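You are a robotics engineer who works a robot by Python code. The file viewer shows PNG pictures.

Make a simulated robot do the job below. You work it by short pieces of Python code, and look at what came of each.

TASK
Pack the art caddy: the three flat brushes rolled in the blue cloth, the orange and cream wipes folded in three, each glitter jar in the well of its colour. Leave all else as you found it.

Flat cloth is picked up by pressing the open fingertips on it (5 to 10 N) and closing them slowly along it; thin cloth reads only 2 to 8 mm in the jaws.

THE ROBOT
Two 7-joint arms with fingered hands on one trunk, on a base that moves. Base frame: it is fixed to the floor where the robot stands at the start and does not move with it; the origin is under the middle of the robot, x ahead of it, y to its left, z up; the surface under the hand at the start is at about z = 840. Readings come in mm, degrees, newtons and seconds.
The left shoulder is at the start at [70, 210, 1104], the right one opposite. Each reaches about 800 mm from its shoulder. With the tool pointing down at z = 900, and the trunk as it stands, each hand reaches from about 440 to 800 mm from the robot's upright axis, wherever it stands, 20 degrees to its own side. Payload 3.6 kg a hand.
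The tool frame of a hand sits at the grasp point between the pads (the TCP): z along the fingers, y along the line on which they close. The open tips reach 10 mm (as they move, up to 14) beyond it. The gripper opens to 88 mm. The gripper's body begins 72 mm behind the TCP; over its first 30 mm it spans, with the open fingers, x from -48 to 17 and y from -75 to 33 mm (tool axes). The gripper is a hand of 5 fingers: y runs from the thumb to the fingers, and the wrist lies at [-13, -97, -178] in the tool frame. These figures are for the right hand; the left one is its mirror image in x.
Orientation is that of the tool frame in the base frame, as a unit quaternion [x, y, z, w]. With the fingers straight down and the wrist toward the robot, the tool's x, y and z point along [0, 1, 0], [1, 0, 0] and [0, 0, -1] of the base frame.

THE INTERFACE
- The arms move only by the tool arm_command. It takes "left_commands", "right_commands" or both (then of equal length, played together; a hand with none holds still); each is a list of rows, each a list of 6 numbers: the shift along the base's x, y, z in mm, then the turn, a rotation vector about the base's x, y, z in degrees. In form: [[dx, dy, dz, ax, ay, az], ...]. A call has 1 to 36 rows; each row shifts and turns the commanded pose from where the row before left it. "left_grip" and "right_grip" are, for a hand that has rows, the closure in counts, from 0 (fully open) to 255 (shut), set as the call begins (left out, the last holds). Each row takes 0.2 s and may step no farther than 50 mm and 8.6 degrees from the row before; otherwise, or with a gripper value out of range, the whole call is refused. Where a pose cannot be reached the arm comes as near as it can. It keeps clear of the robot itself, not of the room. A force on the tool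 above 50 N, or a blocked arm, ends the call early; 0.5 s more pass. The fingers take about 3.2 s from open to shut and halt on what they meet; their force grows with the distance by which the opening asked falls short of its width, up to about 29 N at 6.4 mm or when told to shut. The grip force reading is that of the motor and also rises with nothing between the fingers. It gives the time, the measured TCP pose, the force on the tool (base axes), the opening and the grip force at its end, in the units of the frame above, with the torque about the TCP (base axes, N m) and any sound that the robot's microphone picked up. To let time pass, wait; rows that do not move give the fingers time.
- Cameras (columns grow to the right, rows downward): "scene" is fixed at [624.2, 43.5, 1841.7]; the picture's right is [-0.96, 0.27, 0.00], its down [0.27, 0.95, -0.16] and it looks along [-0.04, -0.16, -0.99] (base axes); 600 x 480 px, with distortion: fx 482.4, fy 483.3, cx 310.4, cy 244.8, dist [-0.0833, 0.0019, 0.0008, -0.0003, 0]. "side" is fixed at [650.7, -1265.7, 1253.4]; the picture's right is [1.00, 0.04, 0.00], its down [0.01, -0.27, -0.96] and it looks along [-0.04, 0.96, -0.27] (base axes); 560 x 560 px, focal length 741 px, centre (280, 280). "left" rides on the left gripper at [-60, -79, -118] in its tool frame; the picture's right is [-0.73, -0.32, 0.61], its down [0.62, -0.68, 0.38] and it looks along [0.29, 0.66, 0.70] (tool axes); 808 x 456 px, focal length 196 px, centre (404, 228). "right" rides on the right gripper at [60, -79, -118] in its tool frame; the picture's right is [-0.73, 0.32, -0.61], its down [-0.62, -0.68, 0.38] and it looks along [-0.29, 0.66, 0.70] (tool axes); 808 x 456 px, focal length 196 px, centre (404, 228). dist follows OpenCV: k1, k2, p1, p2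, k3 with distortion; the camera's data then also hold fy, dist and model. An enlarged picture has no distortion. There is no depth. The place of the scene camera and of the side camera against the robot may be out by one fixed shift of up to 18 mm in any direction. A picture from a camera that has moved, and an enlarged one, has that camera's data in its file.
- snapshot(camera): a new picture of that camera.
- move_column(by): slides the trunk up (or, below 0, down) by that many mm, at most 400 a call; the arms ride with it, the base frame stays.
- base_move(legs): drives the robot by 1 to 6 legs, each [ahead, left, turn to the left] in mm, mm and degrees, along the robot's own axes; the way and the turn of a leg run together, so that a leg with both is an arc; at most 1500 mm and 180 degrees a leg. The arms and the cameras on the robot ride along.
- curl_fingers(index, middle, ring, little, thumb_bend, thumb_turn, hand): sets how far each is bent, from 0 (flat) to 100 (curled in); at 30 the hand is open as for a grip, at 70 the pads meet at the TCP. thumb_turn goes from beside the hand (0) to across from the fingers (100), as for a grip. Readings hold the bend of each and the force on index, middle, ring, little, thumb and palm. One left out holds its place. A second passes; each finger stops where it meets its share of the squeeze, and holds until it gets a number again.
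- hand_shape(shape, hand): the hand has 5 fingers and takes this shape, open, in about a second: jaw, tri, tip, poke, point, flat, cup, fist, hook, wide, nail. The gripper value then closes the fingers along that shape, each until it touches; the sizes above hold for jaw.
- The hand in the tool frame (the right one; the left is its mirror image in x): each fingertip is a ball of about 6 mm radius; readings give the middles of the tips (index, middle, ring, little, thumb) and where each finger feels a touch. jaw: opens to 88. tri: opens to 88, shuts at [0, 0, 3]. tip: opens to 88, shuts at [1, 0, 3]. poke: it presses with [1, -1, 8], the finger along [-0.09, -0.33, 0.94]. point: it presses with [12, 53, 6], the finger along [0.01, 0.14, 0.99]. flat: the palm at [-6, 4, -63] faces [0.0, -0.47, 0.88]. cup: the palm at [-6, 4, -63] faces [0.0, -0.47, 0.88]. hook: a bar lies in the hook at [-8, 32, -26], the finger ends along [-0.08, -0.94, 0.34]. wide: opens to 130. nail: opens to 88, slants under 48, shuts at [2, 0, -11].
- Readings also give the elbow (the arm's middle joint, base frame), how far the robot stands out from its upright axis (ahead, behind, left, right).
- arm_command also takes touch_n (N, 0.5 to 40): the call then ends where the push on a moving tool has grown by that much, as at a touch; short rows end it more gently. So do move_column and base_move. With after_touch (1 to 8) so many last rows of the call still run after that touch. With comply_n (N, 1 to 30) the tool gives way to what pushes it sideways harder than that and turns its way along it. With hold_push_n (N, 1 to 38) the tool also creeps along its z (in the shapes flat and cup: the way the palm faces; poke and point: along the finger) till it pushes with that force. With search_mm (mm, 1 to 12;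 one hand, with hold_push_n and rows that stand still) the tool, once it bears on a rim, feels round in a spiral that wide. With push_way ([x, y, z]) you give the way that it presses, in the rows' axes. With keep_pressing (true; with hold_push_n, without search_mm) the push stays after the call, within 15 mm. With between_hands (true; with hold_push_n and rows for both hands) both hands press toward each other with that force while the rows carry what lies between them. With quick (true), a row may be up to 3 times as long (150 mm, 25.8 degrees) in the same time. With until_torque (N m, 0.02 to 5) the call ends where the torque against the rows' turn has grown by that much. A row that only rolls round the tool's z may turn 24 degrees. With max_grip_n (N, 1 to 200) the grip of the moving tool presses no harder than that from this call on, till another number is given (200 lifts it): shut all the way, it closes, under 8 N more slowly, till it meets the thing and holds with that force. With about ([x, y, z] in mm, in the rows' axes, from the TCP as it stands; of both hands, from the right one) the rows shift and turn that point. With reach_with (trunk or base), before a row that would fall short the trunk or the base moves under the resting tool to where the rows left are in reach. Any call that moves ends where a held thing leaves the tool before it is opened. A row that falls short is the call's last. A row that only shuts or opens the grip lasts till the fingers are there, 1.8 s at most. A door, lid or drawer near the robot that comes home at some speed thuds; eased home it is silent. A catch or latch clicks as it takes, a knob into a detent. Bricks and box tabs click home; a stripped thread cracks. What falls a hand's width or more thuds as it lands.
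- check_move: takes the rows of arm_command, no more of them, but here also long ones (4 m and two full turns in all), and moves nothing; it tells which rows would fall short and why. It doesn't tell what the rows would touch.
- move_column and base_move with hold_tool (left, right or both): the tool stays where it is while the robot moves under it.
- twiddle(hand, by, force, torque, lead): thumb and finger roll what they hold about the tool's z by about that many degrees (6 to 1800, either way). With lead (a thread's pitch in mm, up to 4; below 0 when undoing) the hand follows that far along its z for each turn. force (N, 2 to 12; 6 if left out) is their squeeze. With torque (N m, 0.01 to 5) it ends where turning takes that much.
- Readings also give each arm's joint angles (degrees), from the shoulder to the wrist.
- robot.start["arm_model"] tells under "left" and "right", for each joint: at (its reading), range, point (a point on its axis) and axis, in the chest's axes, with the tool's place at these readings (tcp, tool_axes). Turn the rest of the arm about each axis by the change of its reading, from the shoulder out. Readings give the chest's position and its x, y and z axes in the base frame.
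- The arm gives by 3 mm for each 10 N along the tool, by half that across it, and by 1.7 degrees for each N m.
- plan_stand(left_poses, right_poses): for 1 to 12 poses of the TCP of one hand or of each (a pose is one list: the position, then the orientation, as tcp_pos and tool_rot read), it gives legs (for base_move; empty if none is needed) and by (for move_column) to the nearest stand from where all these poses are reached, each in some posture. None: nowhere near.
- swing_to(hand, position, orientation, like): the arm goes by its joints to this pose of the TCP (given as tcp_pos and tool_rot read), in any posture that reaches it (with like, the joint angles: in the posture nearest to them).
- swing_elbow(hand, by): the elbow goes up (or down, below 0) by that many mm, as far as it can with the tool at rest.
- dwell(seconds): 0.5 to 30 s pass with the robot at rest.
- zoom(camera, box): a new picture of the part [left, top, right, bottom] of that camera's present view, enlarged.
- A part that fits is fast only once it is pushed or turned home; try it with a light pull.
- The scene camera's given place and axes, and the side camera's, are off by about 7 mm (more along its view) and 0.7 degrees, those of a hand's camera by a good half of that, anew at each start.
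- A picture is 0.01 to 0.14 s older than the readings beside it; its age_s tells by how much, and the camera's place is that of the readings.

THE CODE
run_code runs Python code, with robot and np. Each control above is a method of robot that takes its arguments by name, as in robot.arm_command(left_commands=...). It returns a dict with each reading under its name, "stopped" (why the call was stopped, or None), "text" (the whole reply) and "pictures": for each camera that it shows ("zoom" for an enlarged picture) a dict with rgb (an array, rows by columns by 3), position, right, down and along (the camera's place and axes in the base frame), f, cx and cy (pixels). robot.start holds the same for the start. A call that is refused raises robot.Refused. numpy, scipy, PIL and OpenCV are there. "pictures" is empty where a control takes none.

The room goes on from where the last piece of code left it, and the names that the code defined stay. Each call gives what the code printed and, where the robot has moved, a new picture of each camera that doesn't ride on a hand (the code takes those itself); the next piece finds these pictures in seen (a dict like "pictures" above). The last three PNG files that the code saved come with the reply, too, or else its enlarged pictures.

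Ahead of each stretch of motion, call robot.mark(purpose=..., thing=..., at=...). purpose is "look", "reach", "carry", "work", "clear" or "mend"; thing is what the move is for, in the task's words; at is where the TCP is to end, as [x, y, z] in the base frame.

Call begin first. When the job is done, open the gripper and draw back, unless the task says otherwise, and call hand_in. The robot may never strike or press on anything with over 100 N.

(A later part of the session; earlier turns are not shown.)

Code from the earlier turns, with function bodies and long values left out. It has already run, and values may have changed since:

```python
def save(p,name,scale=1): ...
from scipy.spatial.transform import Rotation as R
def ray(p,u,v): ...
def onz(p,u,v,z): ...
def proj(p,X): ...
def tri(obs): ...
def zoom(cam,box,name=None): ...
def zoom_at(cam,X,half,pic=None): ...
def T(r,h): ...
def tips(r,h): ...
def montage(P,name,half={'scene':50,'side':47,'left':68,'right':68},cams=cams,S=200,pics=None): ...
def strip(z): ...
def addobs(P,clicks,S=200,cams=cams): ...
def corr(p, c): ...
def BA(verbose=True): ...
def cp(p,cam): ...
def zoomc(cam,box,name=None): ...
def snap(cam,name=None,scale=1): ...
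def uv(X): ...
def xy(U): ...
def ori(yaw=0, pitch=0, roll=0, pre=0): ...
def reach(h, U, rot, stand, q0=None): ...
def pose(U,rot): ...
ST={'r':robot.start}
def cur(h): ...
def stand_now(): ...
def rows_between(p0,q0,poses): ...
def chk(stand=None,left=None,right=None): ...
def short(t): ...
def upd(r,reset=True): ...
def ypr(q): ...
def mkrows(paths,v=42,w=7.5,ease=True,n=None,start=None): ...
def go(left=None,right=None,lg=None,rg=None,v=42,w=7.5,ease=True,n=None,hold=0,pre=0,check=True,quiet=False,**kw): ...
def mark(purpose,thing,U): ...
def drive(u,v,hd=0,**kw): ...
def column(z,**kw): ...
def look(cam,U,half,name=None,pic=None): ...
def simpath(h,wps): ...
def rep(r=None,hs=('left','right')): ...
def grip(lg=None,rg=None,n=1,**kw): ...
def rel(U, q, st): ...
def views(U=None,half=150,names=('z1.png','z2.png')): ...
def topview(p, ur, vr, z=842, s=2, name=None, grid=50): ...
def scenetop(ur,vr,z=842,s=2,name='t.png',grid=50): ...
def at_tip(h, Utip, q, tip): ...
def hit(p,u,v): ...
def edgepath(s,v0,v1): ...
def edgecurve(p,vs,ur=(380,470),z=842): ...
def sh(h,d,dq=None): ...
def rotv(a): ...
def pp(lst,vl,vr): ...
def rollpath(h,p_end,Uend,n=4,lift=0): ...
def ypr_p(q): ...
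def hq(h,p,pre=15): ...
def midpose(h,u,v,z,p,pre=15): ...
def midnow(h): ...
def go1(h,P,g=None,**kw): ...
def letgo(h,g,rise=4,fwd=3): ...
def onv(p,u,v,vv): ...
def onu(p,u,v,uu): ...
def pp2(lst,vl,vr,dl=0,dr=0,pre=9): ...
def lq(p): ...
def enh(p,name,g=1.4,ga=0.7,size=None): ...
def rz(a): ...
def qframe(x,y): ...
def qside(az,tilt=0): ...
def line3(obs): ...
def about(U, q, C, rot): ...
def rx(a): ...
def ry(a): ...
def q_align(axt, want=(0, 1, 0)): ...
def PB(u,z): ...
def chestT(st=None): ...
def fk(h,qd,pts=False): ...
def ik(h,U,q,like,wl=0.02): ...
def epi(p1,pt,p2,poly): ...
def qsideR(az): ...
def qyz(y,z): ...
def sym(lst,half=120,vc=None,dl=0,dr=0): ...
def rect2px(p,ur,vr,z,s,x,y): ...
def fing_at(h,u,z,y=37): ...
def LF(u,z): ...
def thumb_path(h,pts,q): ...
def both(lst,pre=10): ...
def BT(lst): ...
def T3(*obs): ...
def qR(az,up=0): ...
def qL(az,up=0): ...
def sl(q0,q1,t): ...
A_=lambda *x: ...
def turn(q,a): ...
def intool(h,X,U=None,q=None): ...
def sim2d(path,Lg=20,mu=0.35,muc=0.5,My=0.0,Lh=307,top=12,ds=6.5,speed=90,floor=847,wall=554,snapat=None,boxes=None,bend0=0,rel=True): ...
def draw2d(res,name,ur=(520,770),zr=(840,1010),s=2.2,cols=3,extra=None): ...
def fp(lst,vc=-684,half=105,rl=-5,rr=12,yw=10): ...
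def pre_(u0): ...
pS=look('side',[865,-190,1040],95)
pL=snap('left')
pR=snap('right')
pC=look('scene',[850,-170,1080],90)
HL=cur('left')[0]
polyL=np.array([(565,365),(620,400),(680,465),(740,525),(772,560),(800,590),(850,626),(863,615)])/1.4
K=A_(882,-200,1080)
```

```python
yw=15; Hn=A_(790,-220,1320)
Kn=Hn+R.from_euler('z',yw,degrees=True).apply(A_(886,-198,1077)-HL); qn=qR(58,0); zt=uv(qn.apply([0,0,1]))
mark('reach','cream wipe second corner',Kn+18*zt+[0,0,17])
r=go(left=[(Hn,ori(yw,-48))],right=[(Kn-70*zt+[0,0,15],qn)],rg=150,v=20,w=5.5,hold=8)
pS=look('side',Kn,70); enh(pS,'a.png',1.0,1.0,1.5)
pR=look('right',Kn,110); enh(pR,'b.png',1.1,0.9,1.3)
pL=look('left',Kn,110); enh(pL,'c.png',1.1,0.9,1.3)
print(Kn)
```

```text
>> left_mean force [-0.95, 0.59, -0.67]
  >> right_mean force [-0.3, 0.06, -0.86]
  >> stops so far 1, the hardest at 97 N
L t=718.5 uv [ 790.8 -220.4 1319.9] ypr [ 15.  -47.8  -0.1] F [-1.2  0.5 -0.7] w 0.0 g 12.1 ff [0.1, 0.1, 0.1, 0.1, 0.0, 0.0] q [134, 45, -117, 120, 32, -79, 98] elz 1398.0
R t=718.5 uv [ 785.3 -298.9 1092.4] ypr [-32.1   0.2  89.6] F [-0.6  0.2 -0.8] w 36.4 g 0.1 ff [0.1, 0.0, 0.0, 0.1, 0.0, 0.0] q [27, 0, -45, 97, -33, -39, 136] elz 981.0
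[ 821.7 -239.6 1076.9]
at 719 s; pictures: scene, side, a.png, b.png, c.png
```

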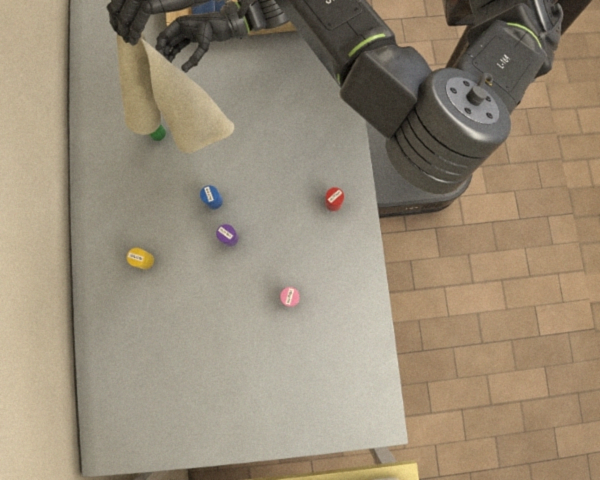

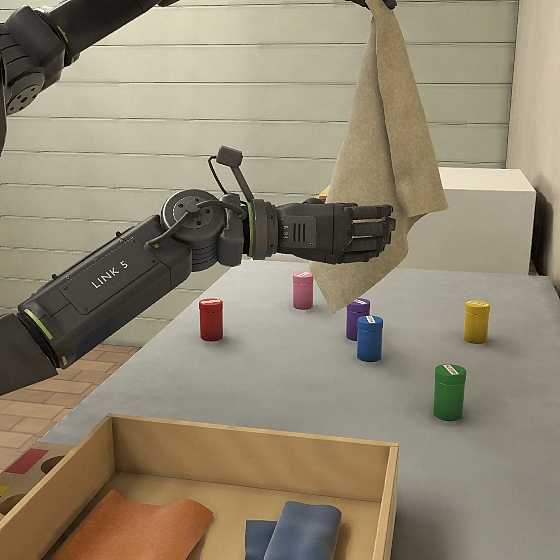

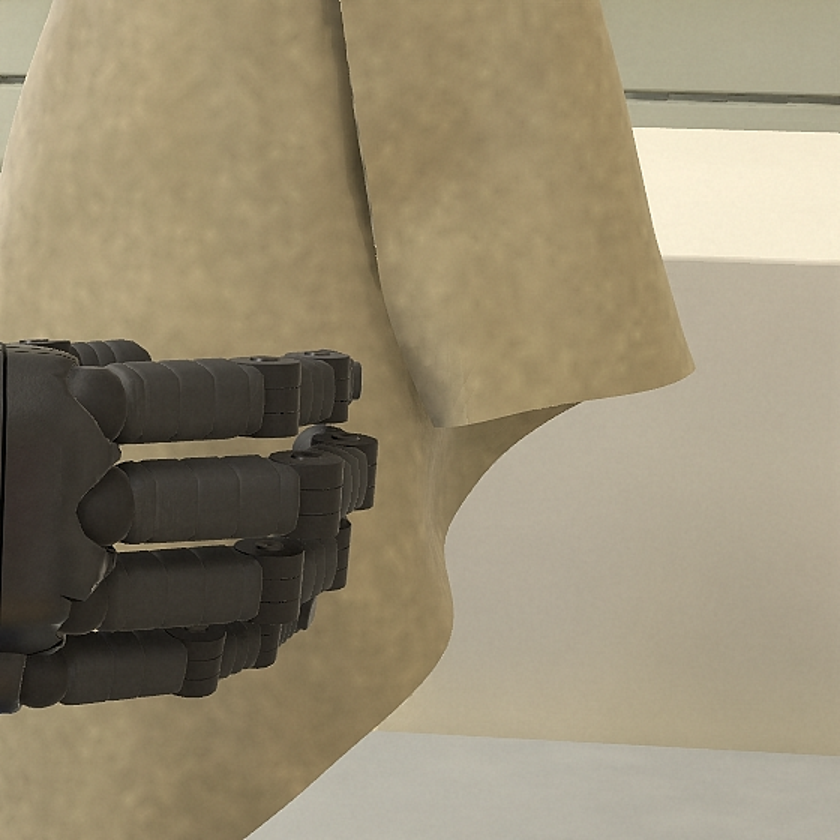

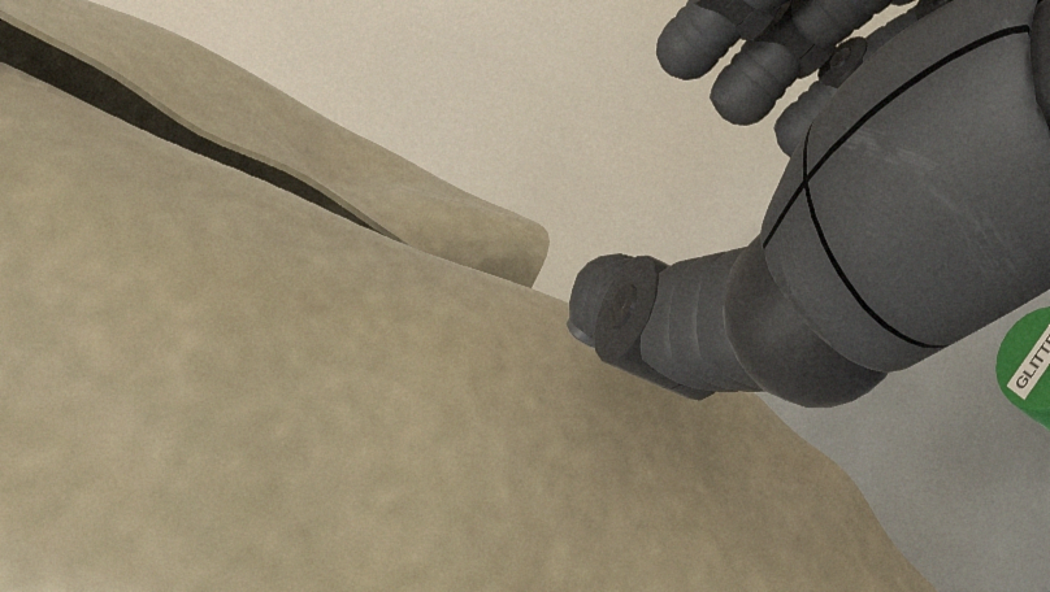

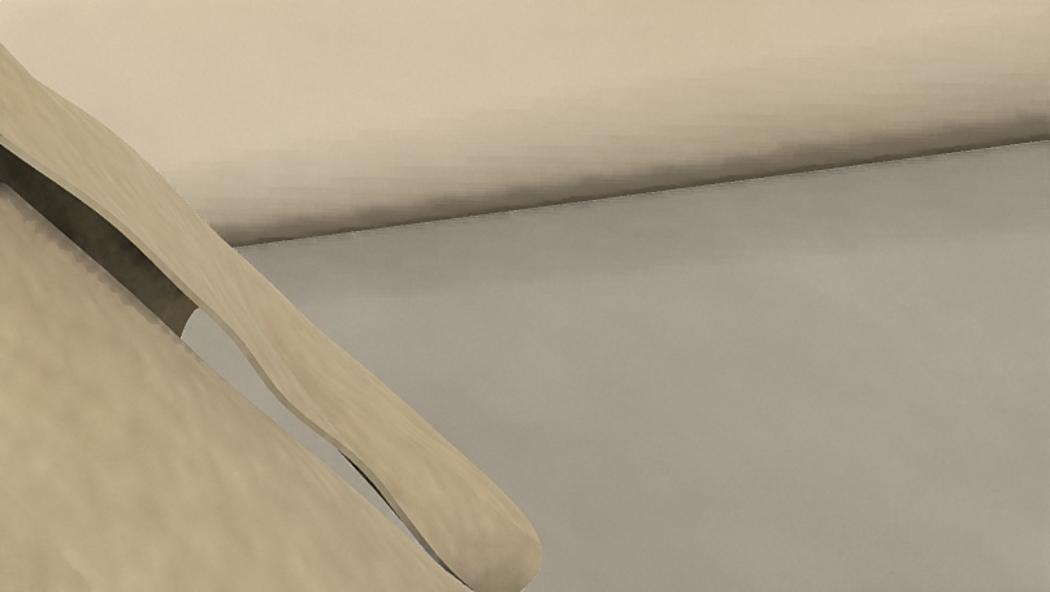

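```python
pC=look('scene',[830,-215,1070],60); enh(pC,'a.png',1.05,1.0,1.6)
u,v=proj(snap('left'),xy(A_(825,-235,1075))); print(u,v)
pL=zoomc('left',[u-70,min(v-45,456-79),u+70,min(v+34,456)]); enh(pL,'b.png',1.2,0.9,1.3)
pR=snap('right'); enh(pR,'c.png',1.2,0.9,1.4)
```

```text
615.6880139323587 458.19191037970336
at 719 s; pictures: a.png, b.png, c.png
```

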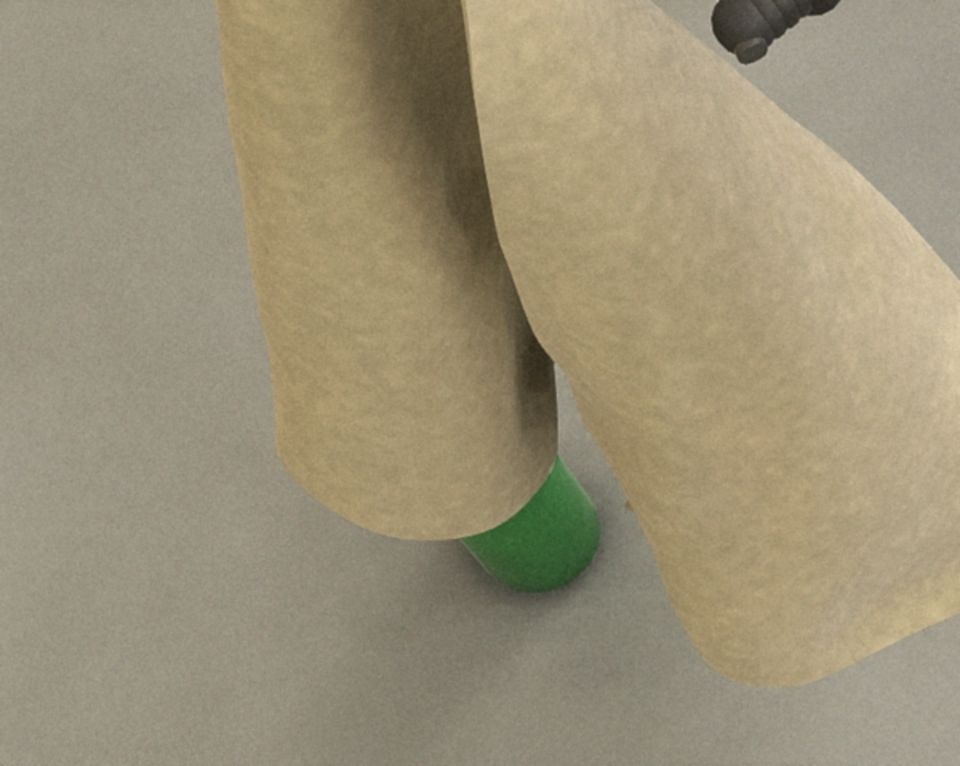

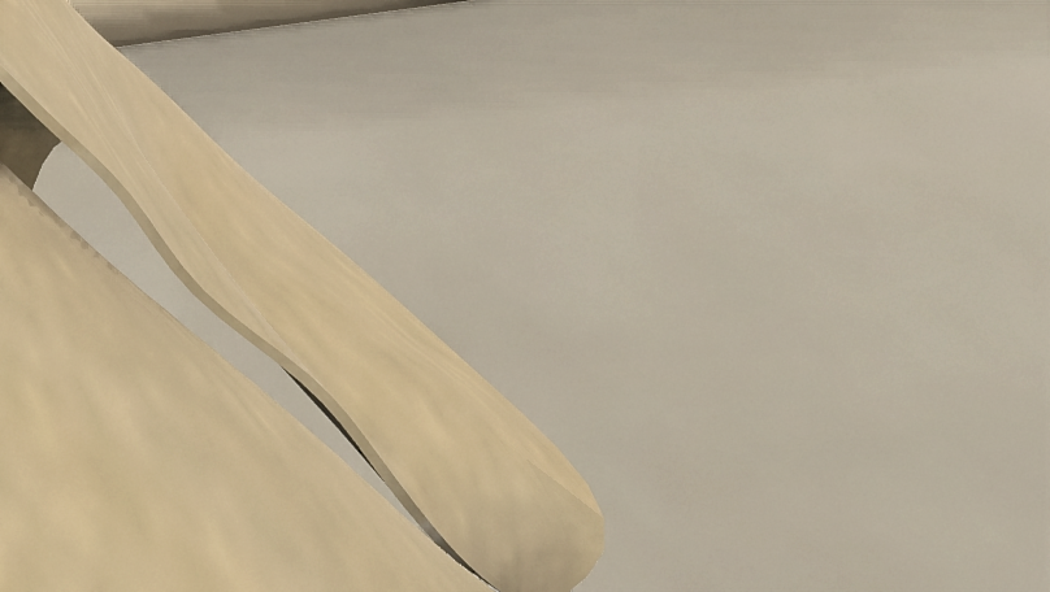

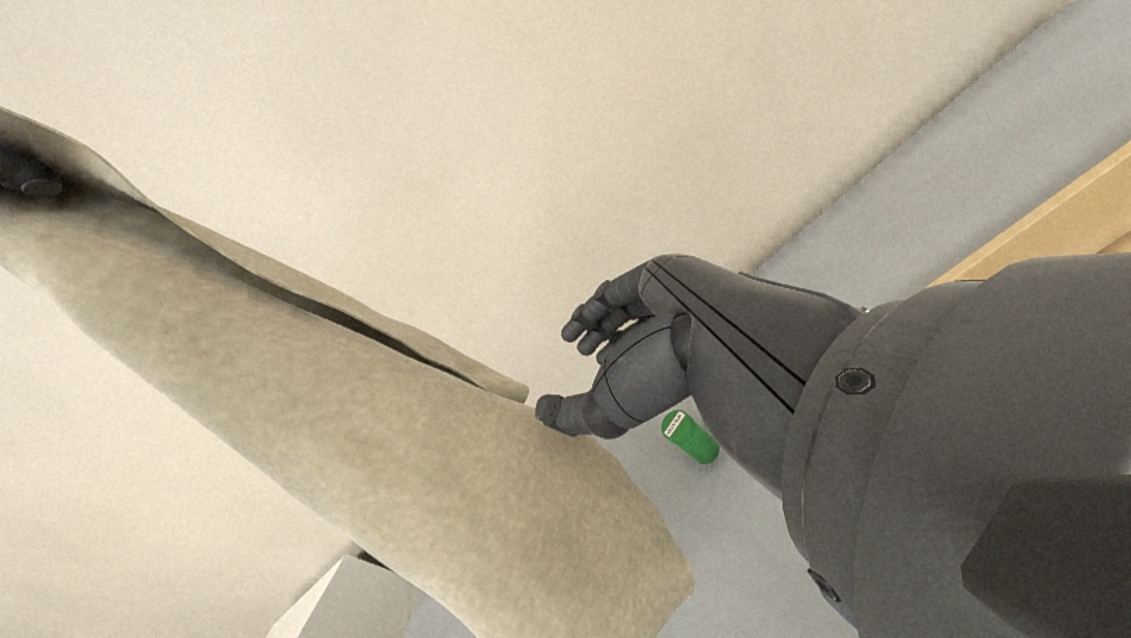

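```python
pR=look('right',Kn,110)
polyR=np.array([(0,12),(90,58),(200,130),(300,175),(370,218),(410,243),(470,280),(520,310)])/1.3
for pt in [(340,0),(357,130),(374,250),(388,315),(410,380),(432,422)]: print('short',pt,epi(pS,np.array(pt)/1.5,pR,polyR)[:2])
polyR=np.array([(520,310),(535,285),(548,250),(546,230),(530,220),(480,195)])/1.3
for pt in [(445,427),(500,420),(560,407),(640,392),(694,370)]: print('long',pt,epi(pS,np.array(pt)/1.5,pR,polyR)[:2])
polyC=np.array([(278,380),(277,440),(300,485),(350,522),(420,540),(480,533),(530,497),(556,455),(555,370)])/1.6
for pt in [(694,370),(640,385),(575,403),(520,440),(470,490),(445,535)]: print('back',pt,epi(pS,np.array(pt)/1.5,pC,polyC)[:2])
for z in (1085,1070,1055): print(z,[uv(onz(pC,x/1.6,y/1.6,z))[:2].round() for x,y in ((277,440),(420,540),(556,455))])
for z in (1100,1080,1060):
    print(z,[ [uv(onz(pR,x/1.3,y/1.3,z))[:2].round() for x,y in ((400,240),(530,288),(570,302))]])
```

```text
short (340, 0) (0.21110309510279365, array([ 801.7, -244.5, 1161.4]))
short (357, 130) (0.04956657324250207, array([ 806.1, -244.7, 1136.1]))
short (374, 250) (0.06003957755628664, array([ 810.3, -243. , 1112.2]))
short (388, 315) (0.13342836132261743, array([ 813.4, -241.2, 1098.9]))
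short (410, 380) (0.0396878405646825, array([ 818.2, -238.3, 1085.6]))
short (432, 422) (0.11688267597665823, array([ 822.8, -235.4, 1076.8]))
long (445, 427) (0.01949009573161733, array([ 825.8, -243.7, 1077.3]))
long (500, 420) (0.041651333198903344, array([ 836.7, -247.3, 1079.8]))
long (560, 407) (0.01915517391835286, array([ 848.1, -239.8, 1081.5]))
long (640, 392) (0.0940106632446424, array([ 863.4, -229.3, 1083.2]))
long (694, 370) (0.9519194703834047, array([ 873.5, -222.2, 1086. ]))
back (694, 370) (0.2109687676269525, array([ 873.7, -202.3, 1083.4]))
back (640, 385) (0.09881522535716505, array([ 863.2, -187.1, 1077.2]))
back (575, 403) (0.06467633461664084, array([ 849.8, -182.2, 1071.9]))
back (520, 440) (0.08794990778196331, array([ 838.8, -185. , 1064. ]))
back (470, 490) (0.13032182521976693, array([ 829.5, -195.3, 1054.9]))
back (445, 535) (0.048623932945398594, array([ 825.2, -206.9, 1047.4]))
1085 [array([ 873., -201.]), array([ 843., -175.]), array([ 813., -192.])]
1070 [array([ 878., -209.]), array([ 848., -182.]), array([ 817., -199.])]
1055 [array([ 884., -216.]), array([ 853., -189.]), array([ 821., -206.])]
1100 [[array([ 847., -216.]), array([ 774., -275.]), array([ 762., -285.])]]
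1080 [[array([ 916., -165.]), array([ 818., -245.]), array([ 801., -259.])]]
1060 [[array([ 986., -114.]), array([ 861., -215.]), array([ 839., -233.])]]
at 719 s; pictures: 1672_zoom.png
```

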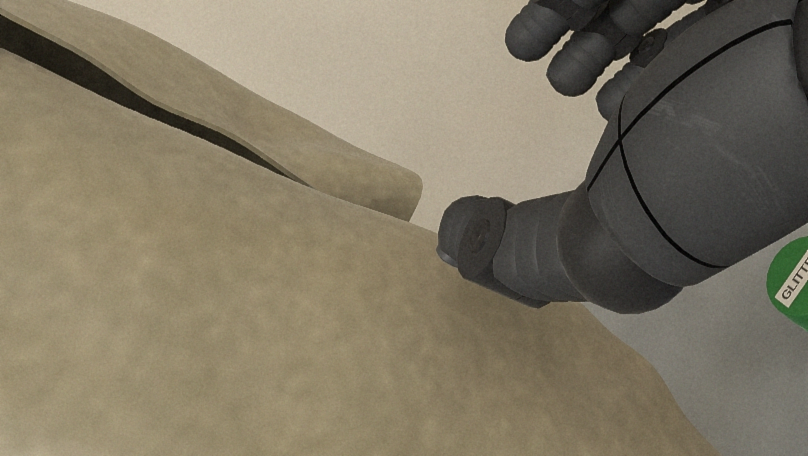

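```python
qn=qR(65,3); zt=uv(qn.apply([0,0,1])); yt=uv(qn.apply([0,1,0]))
P1=A_(818,-250,1097)
r=go(right=[(P1-28*zt+3*yt,qn),(P1,qn)],v=9,hold=4)
pS=look('side',Kn,70); enh(pS,'a.png',1.0,1.0,1.5)
pR=look('right',Kn,100); enh(pR,'b.png',1.2,0.85,1.3)
pL=snap('left'); pL=zoomc('left',[520,350,708,456]); enh(pL,'c.png',1.2,0.85,1.3)
```

```text
>> left_mean force [-1.07, 0.76, -0.69]
  >> right_mean force [-0.37, 0.22, -0.57]
  >> stops so far 1, the hardest at 97 N
R t=721.6 uv [ 818.5 -250.3 1098. ] ypr [-25.   -0.2  92.9] F [-0.5 -0.1 -0.7] w 36.4 g 0.1 ff [0.1, 0.0, 0.0, 0.1, 0.0, 0.0] q [37, -3, -49, 81, -34, -28, 148] elz 1014.0
at 722 s; pictures: scene, side, a.png, b.png, c.png
```

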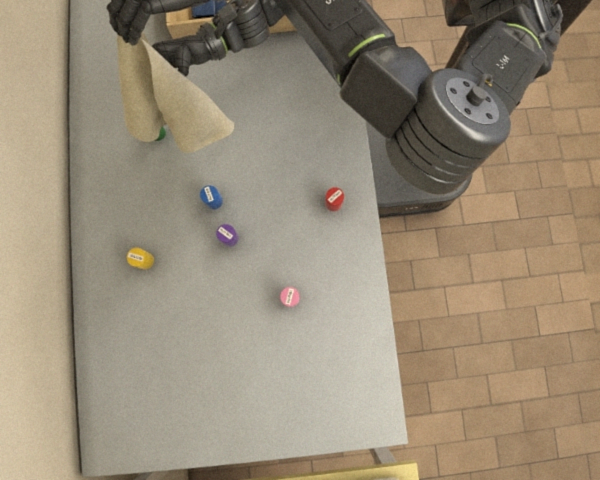

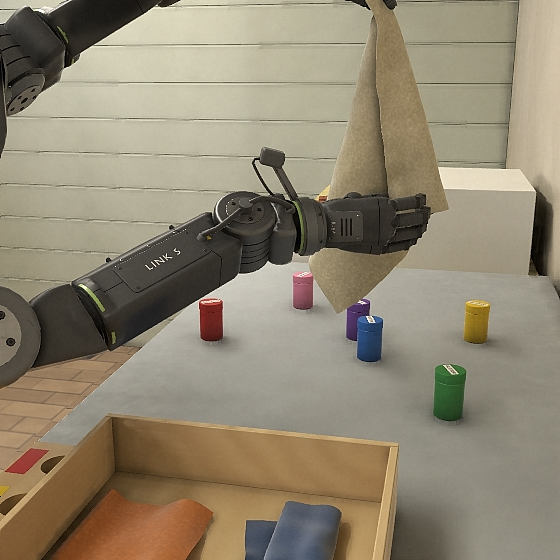

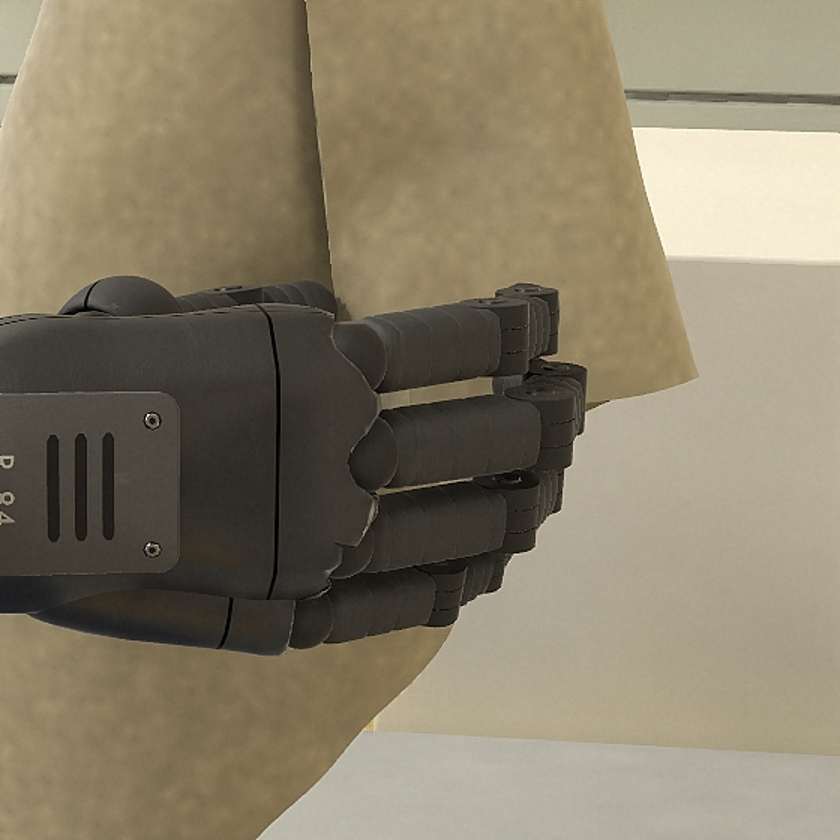

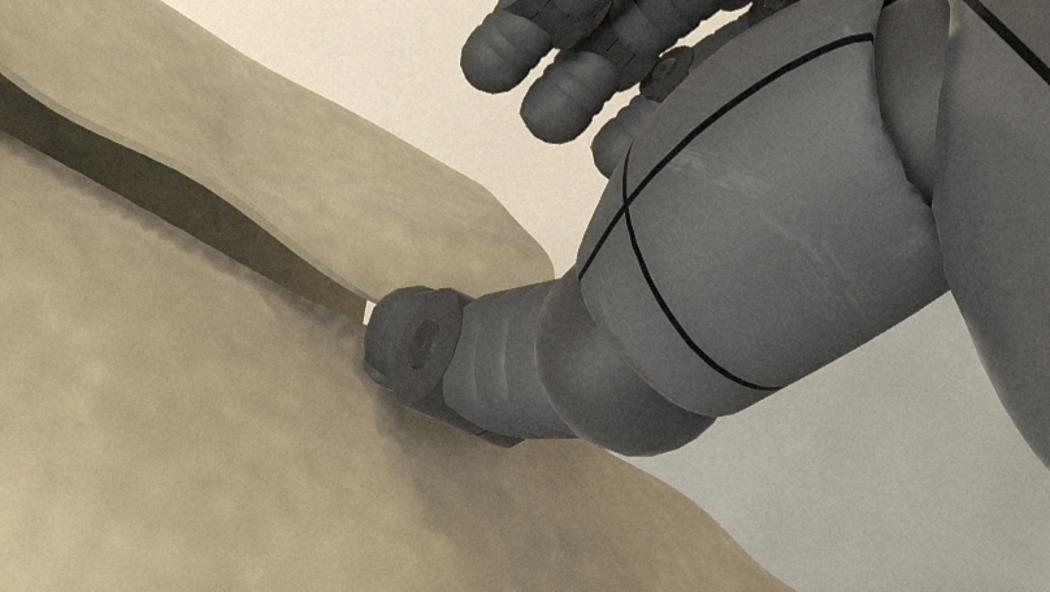

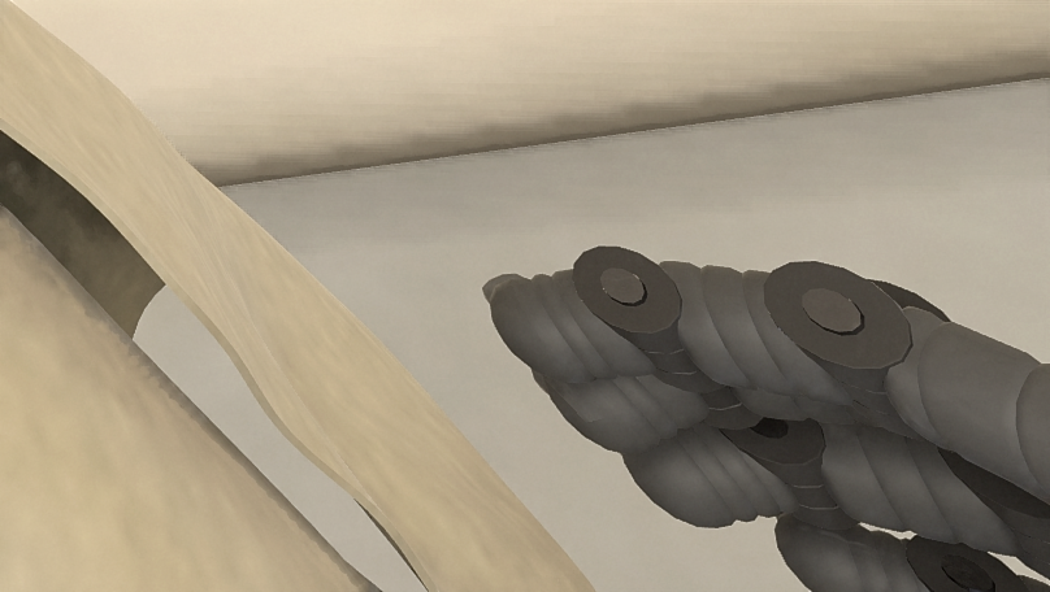

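```python
polyR=np.array([(0,70),(75,120),(190,172),(280,240),(375,300),(440,335)])/1.3
for pt in [(307,20),(318,130),(328,220),(334,290)]:
    e=epi(pS,np.array(pt)/1.5,pR,polyR); print('short',pt,e[:2],intool('right',e[1]).round())
print([intool('right',uv(t)).round() for t in tips(ST['r'],'right')], uv(tips(ST['r'],'right')[4]))
```

```text
short (307, 20) (0.12025369684225758, array([ 795.2, -241. , 1156.7])) [ 59. -25.   2.]
short (318, 130) (0.056140347719366566, array([ 798.2, -241.8, 1135.5])) [ 38. -22.   1.]
short (328, 220) (0.044471586483946994, array([ 800.7, -239. , 1117.2])) [ 19. -21.   4.]
short (334, 290) (0.12245912761726967, array([ 802.3, -238.2, 1103. ])) [  5. -20.   4.]
[array([ 5., 24.,  3.]), array([-9., 24.,  3.]), array([-24.,  24.,   1.]), array([-37.,  25.,  -9.]), array([ -0., -24.,   2.])] [ 797.5 -237.8 1098. ]
at 722 s; pictures: none, as the robot has not moved
```

```python
qn=qR(55,3); zt=uv(qn.apply([0,0,1])); yt=uv(qn.apply([0,1,0]))
P2,_=at_tip('right',A_(786,-229,1098),qn,[0,-24,2])
r=go(right=[(P2,qn)],v=7,hold=4)
pS=look('side',Kn,70); enh(pS,'a.png',1.0,1.0,1.5)
pR=look('right',Kn,100); enh(pR,'b.png',1.2,0.85,1.3)
pL=zoomc('left',[500,350,688,456]); enh(pL,'c.png',1.2,0.85,1.3)
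```

```text
>> left_mean force [-1.1, 0.91, -0.74]
  >> right_mean force [-0.26, -0.19, -0.79]
  >> stops so far 1, the hardest at 97 N
R t=723.9 uv [ 805.2 -244.8 1098.8] ypr [-35.2  -0.1  92.6] F [-0.1  0.2 -0.8] w 36.4 g 0.0 ff [0.0, 0.0, 0.1, 0.0, 0.0, 0.1] q [36, -6, -54, 83, -46, -43, 156] elz 1011.0
at 725 s; pictures: scene, side, a.png, b.png, c.png
```

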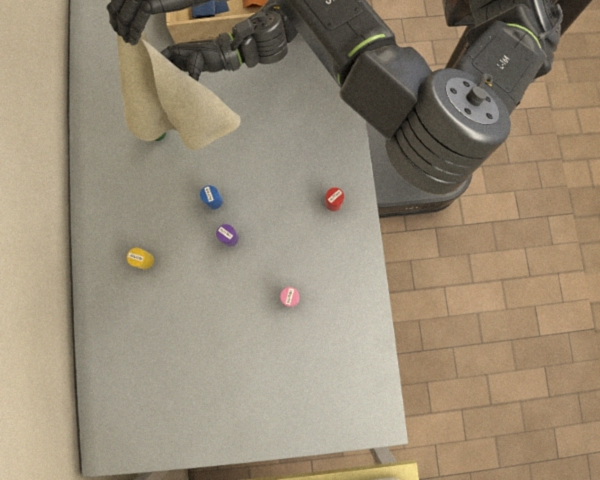

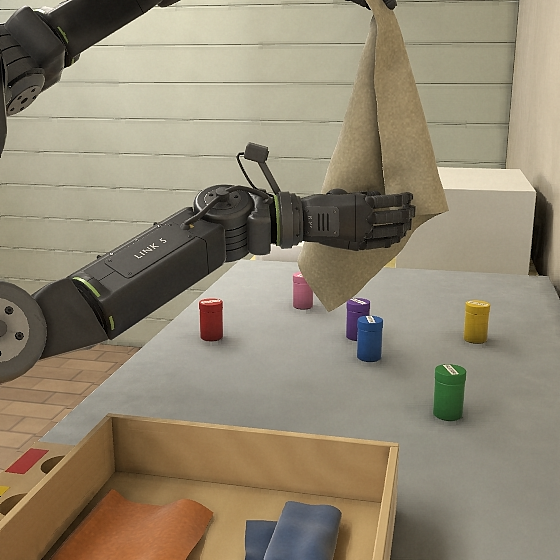

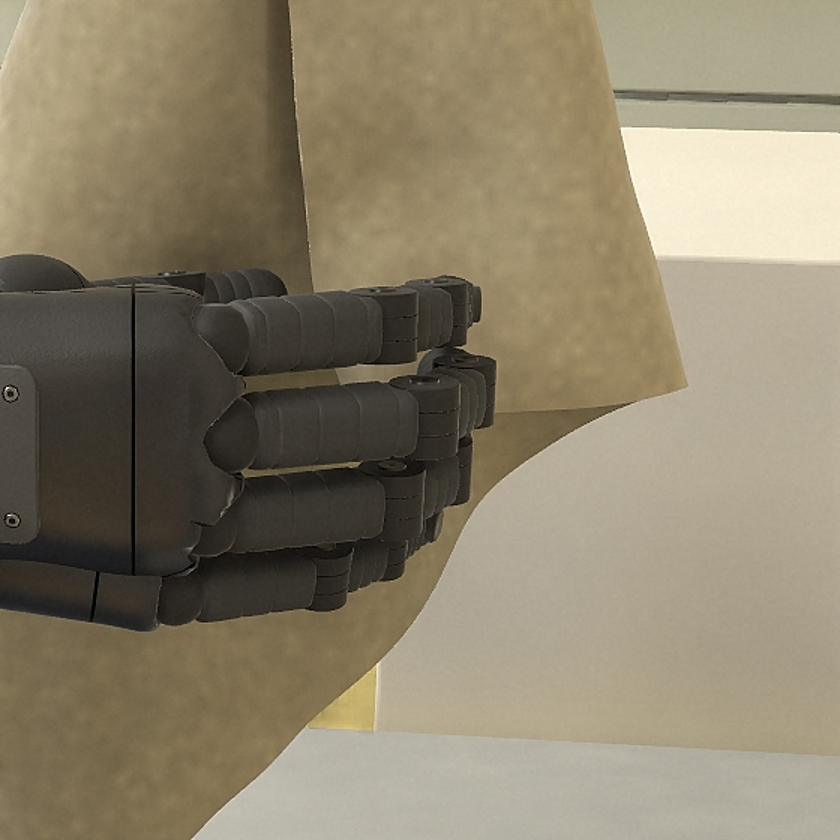

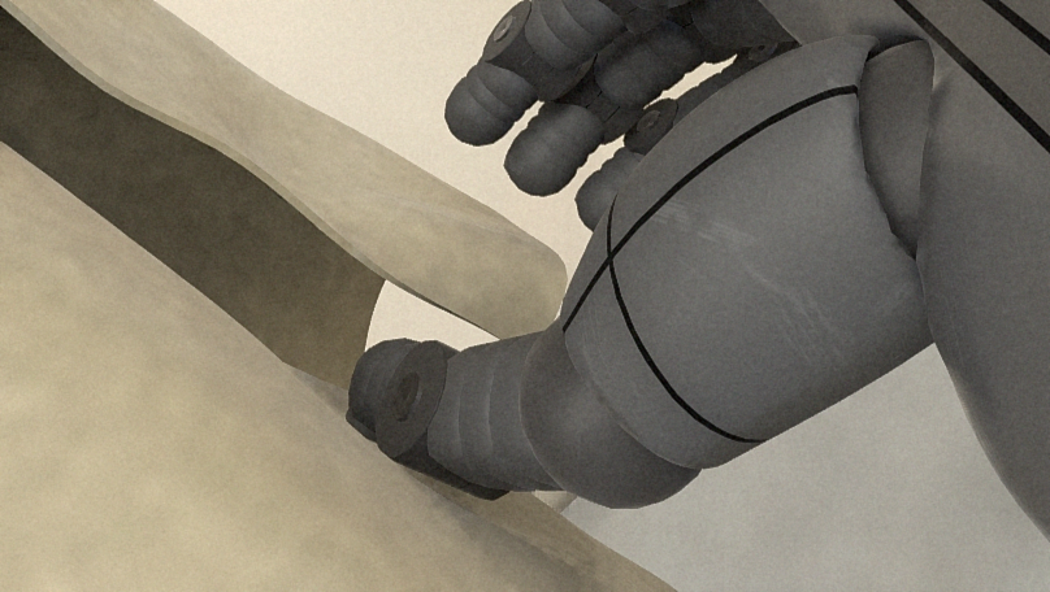

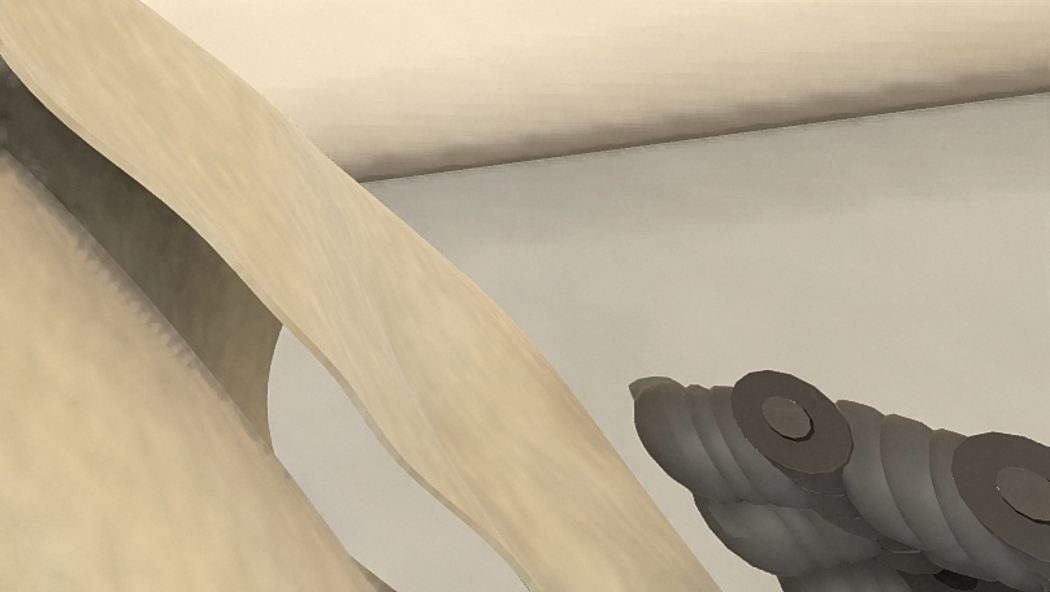

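```python
polyR=np.array([(0,5),(90,78),(220,150),(300,215),(385,280),(500,335)])/1.3
for pt in [(290,20),(298,130),(307,220),(312,280),(338,375)]:
    e=epi(pS,np.array(pt)/1.5,pR,polyR); print('short',pt,e[:2],intool('right',e[1]).round())
polyR=np.array([(520,350),(555,320),(567,280),(560,255),(540,238),(450,188)])/1.3
for pt in [(500,412),(560,410),(630,402)]:
    e=epi(pS,np.array(pt)/1.5,pR,polyR); print('long',pt,e[:2],intool('right',e[1]).round())
```

```text
short (290, 20) (0.02000388961385057, array([ 791.8, -240.2, 1156.7])) [ 58. -13.  -1.]
short (298, 130) (0.11372405327897621, array([ 794.2, -241.1, 1135.1])) [ 36. -11.  -2.]
short (307, 220) (0.12432749483441943, array([ 796.5, -239.1, 1117.3])) [ 18. -10.   1.]
short (312, 280) (0.03588499560596182, array([ 797.9, -238.4, 1105. ])) [  6. -10.   1.]
short (338, 375) (0.05773748417138799, array([ 803.8, -238.7, 1086. ])) [-13.  -5.   4.]
long (500, 412) (0.016569895348577685, array([ 836.5, -243.9, 1080.8])) [-19.  25.  18.]
long (560, 410) (0.003758896594526783, array([ 848.1, -239.5, 1080.9])) [-19.  32.  28.]
long (630, 402) (0.06510144088254127, array([ 861.6, -234.2, 1082. ])) [-19.  40.  40.]
at 725 s; pictures: none, as the robot has not moved
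```

```python
qn=qR(43,3)
P3,_=at_tip('right',A_(803,-219,1097),qn,[0,-24,2]); print(P3)
r=go(right=[(P3,qn)],v=7,hold=3)
pS=look('side',Kn,70); enh(pS,'a.png',1.0,1.0,1.5)
pR=look('right',Kn,100); enh(pR,'b.png',1.2,0.85,1.3)
```

```text
[ 817.9 -237.9 1096.9]
  >> left_mean force [-1.11, 0.91, -0.77]
  >> right_mean force [-1.23, -0.19, -1.27]
  >> stops so far 1, the hardest at 97 N
R t=726.5 uv [ 817.9 -238.8 1097.2] ypr [-46.9  -0.   92.9] F [-1.3  0.1 -1. ] w 36.4 g 0.0 ff [0.0, 0.0, 0.2, 0.1, 0.1, 0.0] q [43, -11, -62, 73, -52, -59, 169] elz 1039.0
at 728 s; pictures: scene, side, a.png, b.png
```

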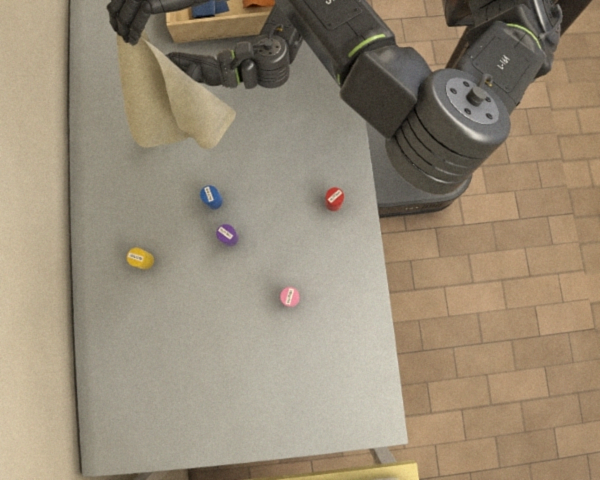

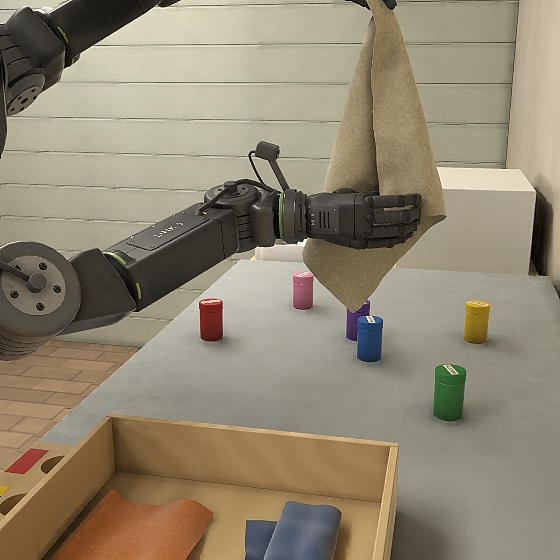

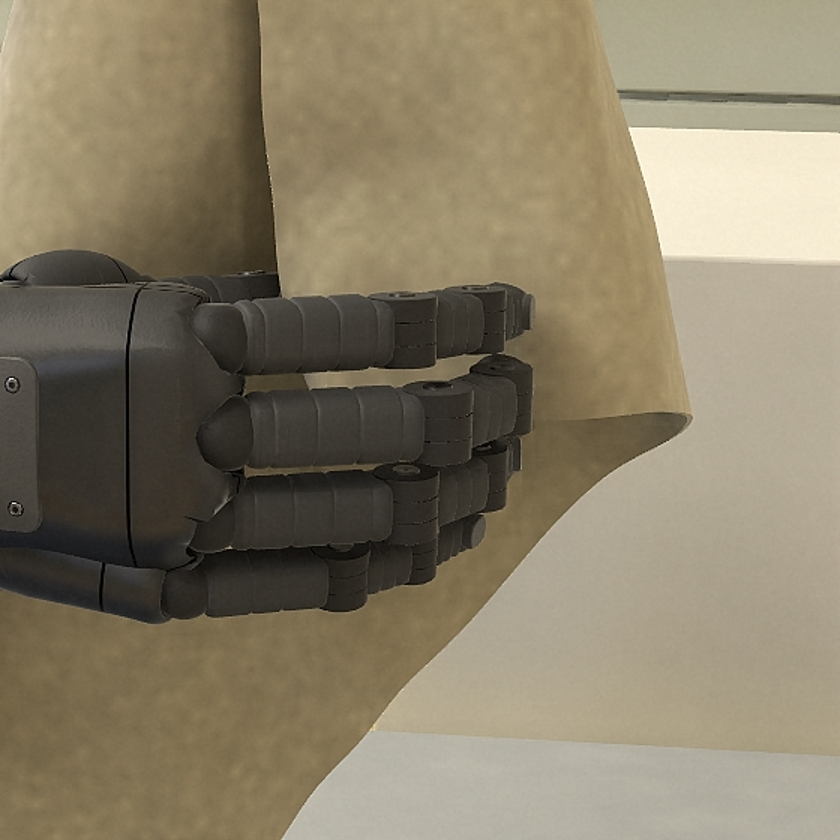

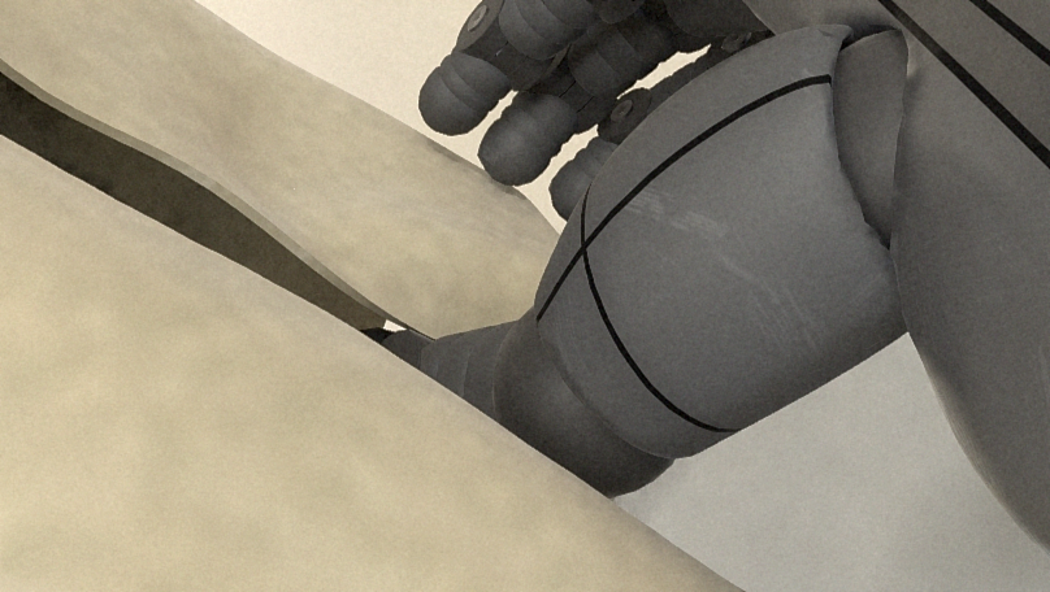

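```python
zt=uv(qn.apply([0,0,1])); yt=uv(qn.apply([0,1,0]))
P4=P3-4*zt-2*yt
r=go(right=[(P4,qn)],rg=255,max_grip_n=7,n=4,hold=7)
pS=look('side',Kn,70); enh(pS,'a.png',1.0,1.0,1.5)
pR=look('right',Kn,100); enh(pR,'b.png',1.2,0.85,1.3)
```

```text
>> left_mean force [-1.1, 0.88, -0.84]
  >> right_mean force [-0.68, -0.02, -0.83]
  >> stops so far 1, the hardest at 97 N
R t=733.4 uv [ 813.9 -239.6 1097.3] ypr [-47.   -0.1  92.8] F [-0.8 -0.2 -1. ] w 0.0 g 6.7 ff [0.0, 0.1, 0.0, 0.1, 0.0, 0.2] q [47, -8, -68, 74, -47, -63, 172] elz 1049.0
at 733 s; pictures: scene, side, a.png, b.png
```

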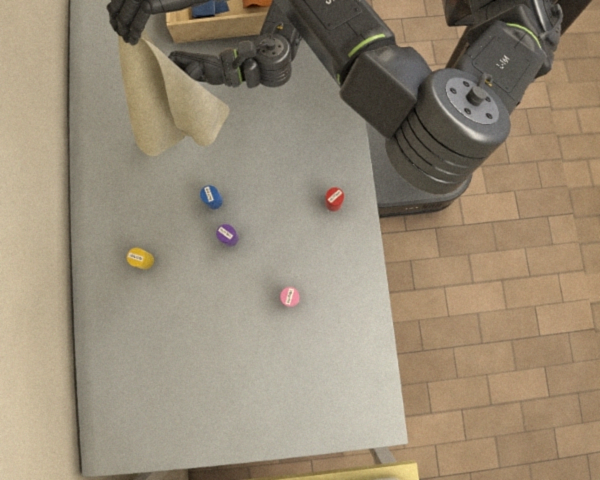

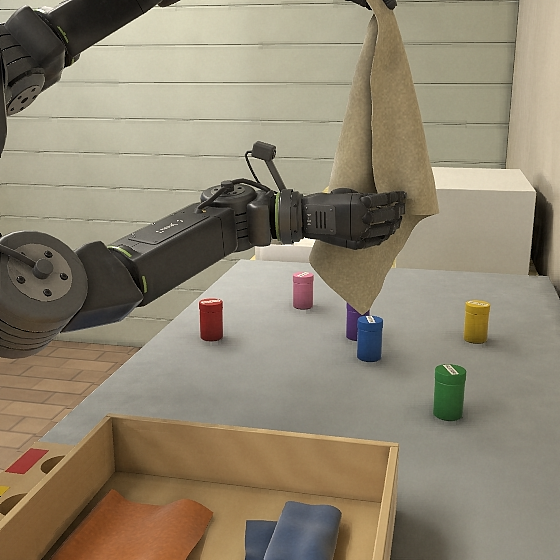

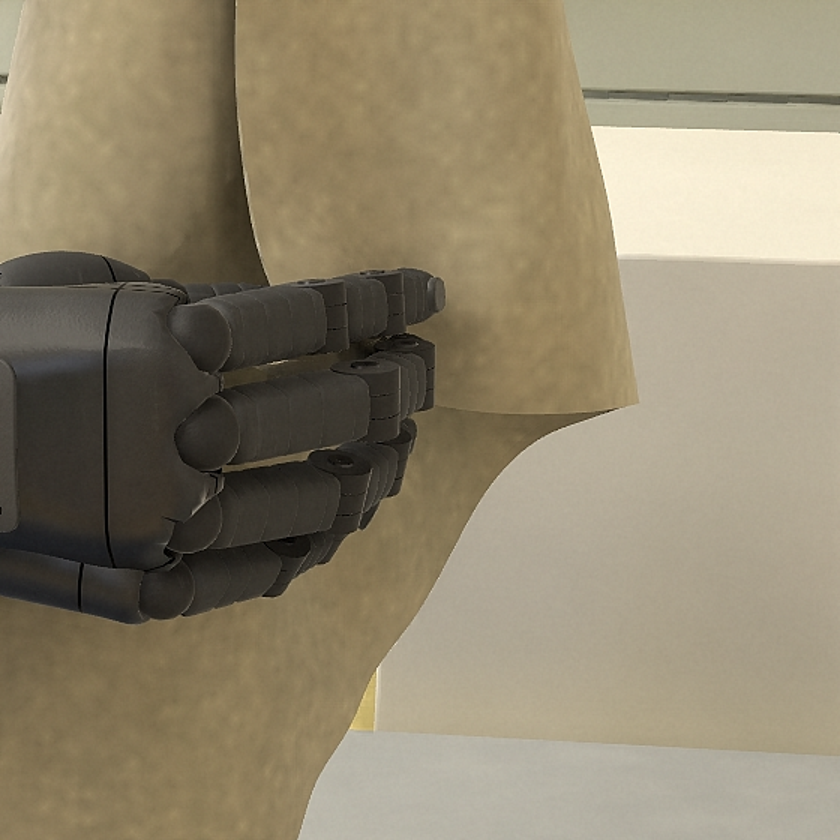

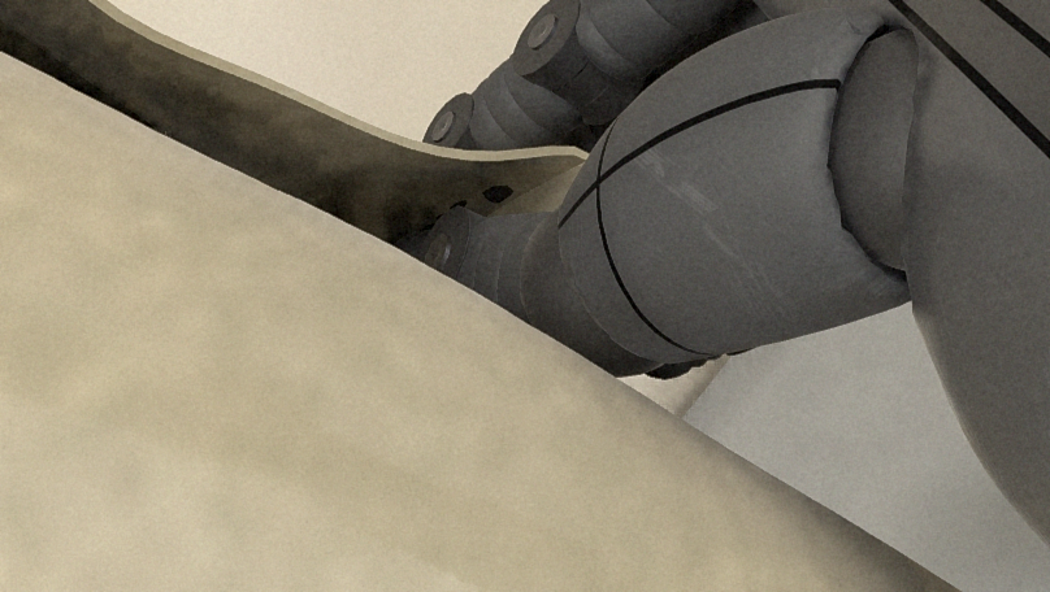

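```python
r=grip(rg=255,max_grip_n=12,n=1)
q1=ori(10,-36,4)
Lp=[(A_(780,-235,1315),ori(8,-46,-8)),(A_(762,-272,1295),ori(0,-42,-16)),(A_(745,-310,1258),ori(-10,-36,-25))]
Rp=[(A_(797,-338,1125),sl(qn,q1,0.3)),(A_(770,-458,1185),sl(qn,q1,0.66)),(A_(745,-528,1258),q1)]
mark('work','cream wipe',[745,-528,1258])
r=go(left=Lp,right=Rp,v=18,w=6,hold=6)
pS=look('side',[745,-420,1100],200); enh(pS,'a.png',1.0,1.0,1.5)
pL=snap('left'); enh(pL,'b.png',1.1,0.9,1.4)
pR=snap('right'); enh(pR,'c.png',1.1,0.9,1.4)
```

```text
>> left_mean force [-1.12, 0.85, -0.83]
  >> right_mean force [-0.63, -0.02, -0.87]
  >> stops so far 1, the hardest at 97 N
R t=733.9 uv [ 813.9 -239.6 1097.3] ypr [-47.   -0.1  92.8] F [-0.4  0.  -1.2] w 0.0 g 11.9 ff [0.1, 0.0, 0.1, 0.0, 0.0, 0.0] q [47, -8, -68, 74, -47, -63, 172] elz 1049.0
  >> left_mean force [-0.43, 0.33, 0.33]
  >> right_mean force [0.23, -0.64, -1.29]
  >> stops so far 1, the hardest at 97 N
L t=740.1 uv [ 745.9 -311.7 1258. ] ypr [-10.  -36.1 -25. ] F [-0.4  0.2  0.4] w 0.0 g 11.9 ff [0.0, 0.0, 0.0, 0.0, 0.1, 0.0] q [125, 59, -114, 124, 37, -31, 96] elz 1338.0
R t=740.1 uv [ 745.3 -529.4 1258.9] ypr [ 10.1 -35.8   3.8] F [ 0.3 -0.8 -1.5] w 0.0 g 11.8 ff [0.1, 0.0, 0.1, 0.1, 0.0, 0.0] q [94, 52, -73, 127, 38, -70, 71] elz 1269.0
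at 741 s; pictures: scene, side, a.png, b.png, c.png
```

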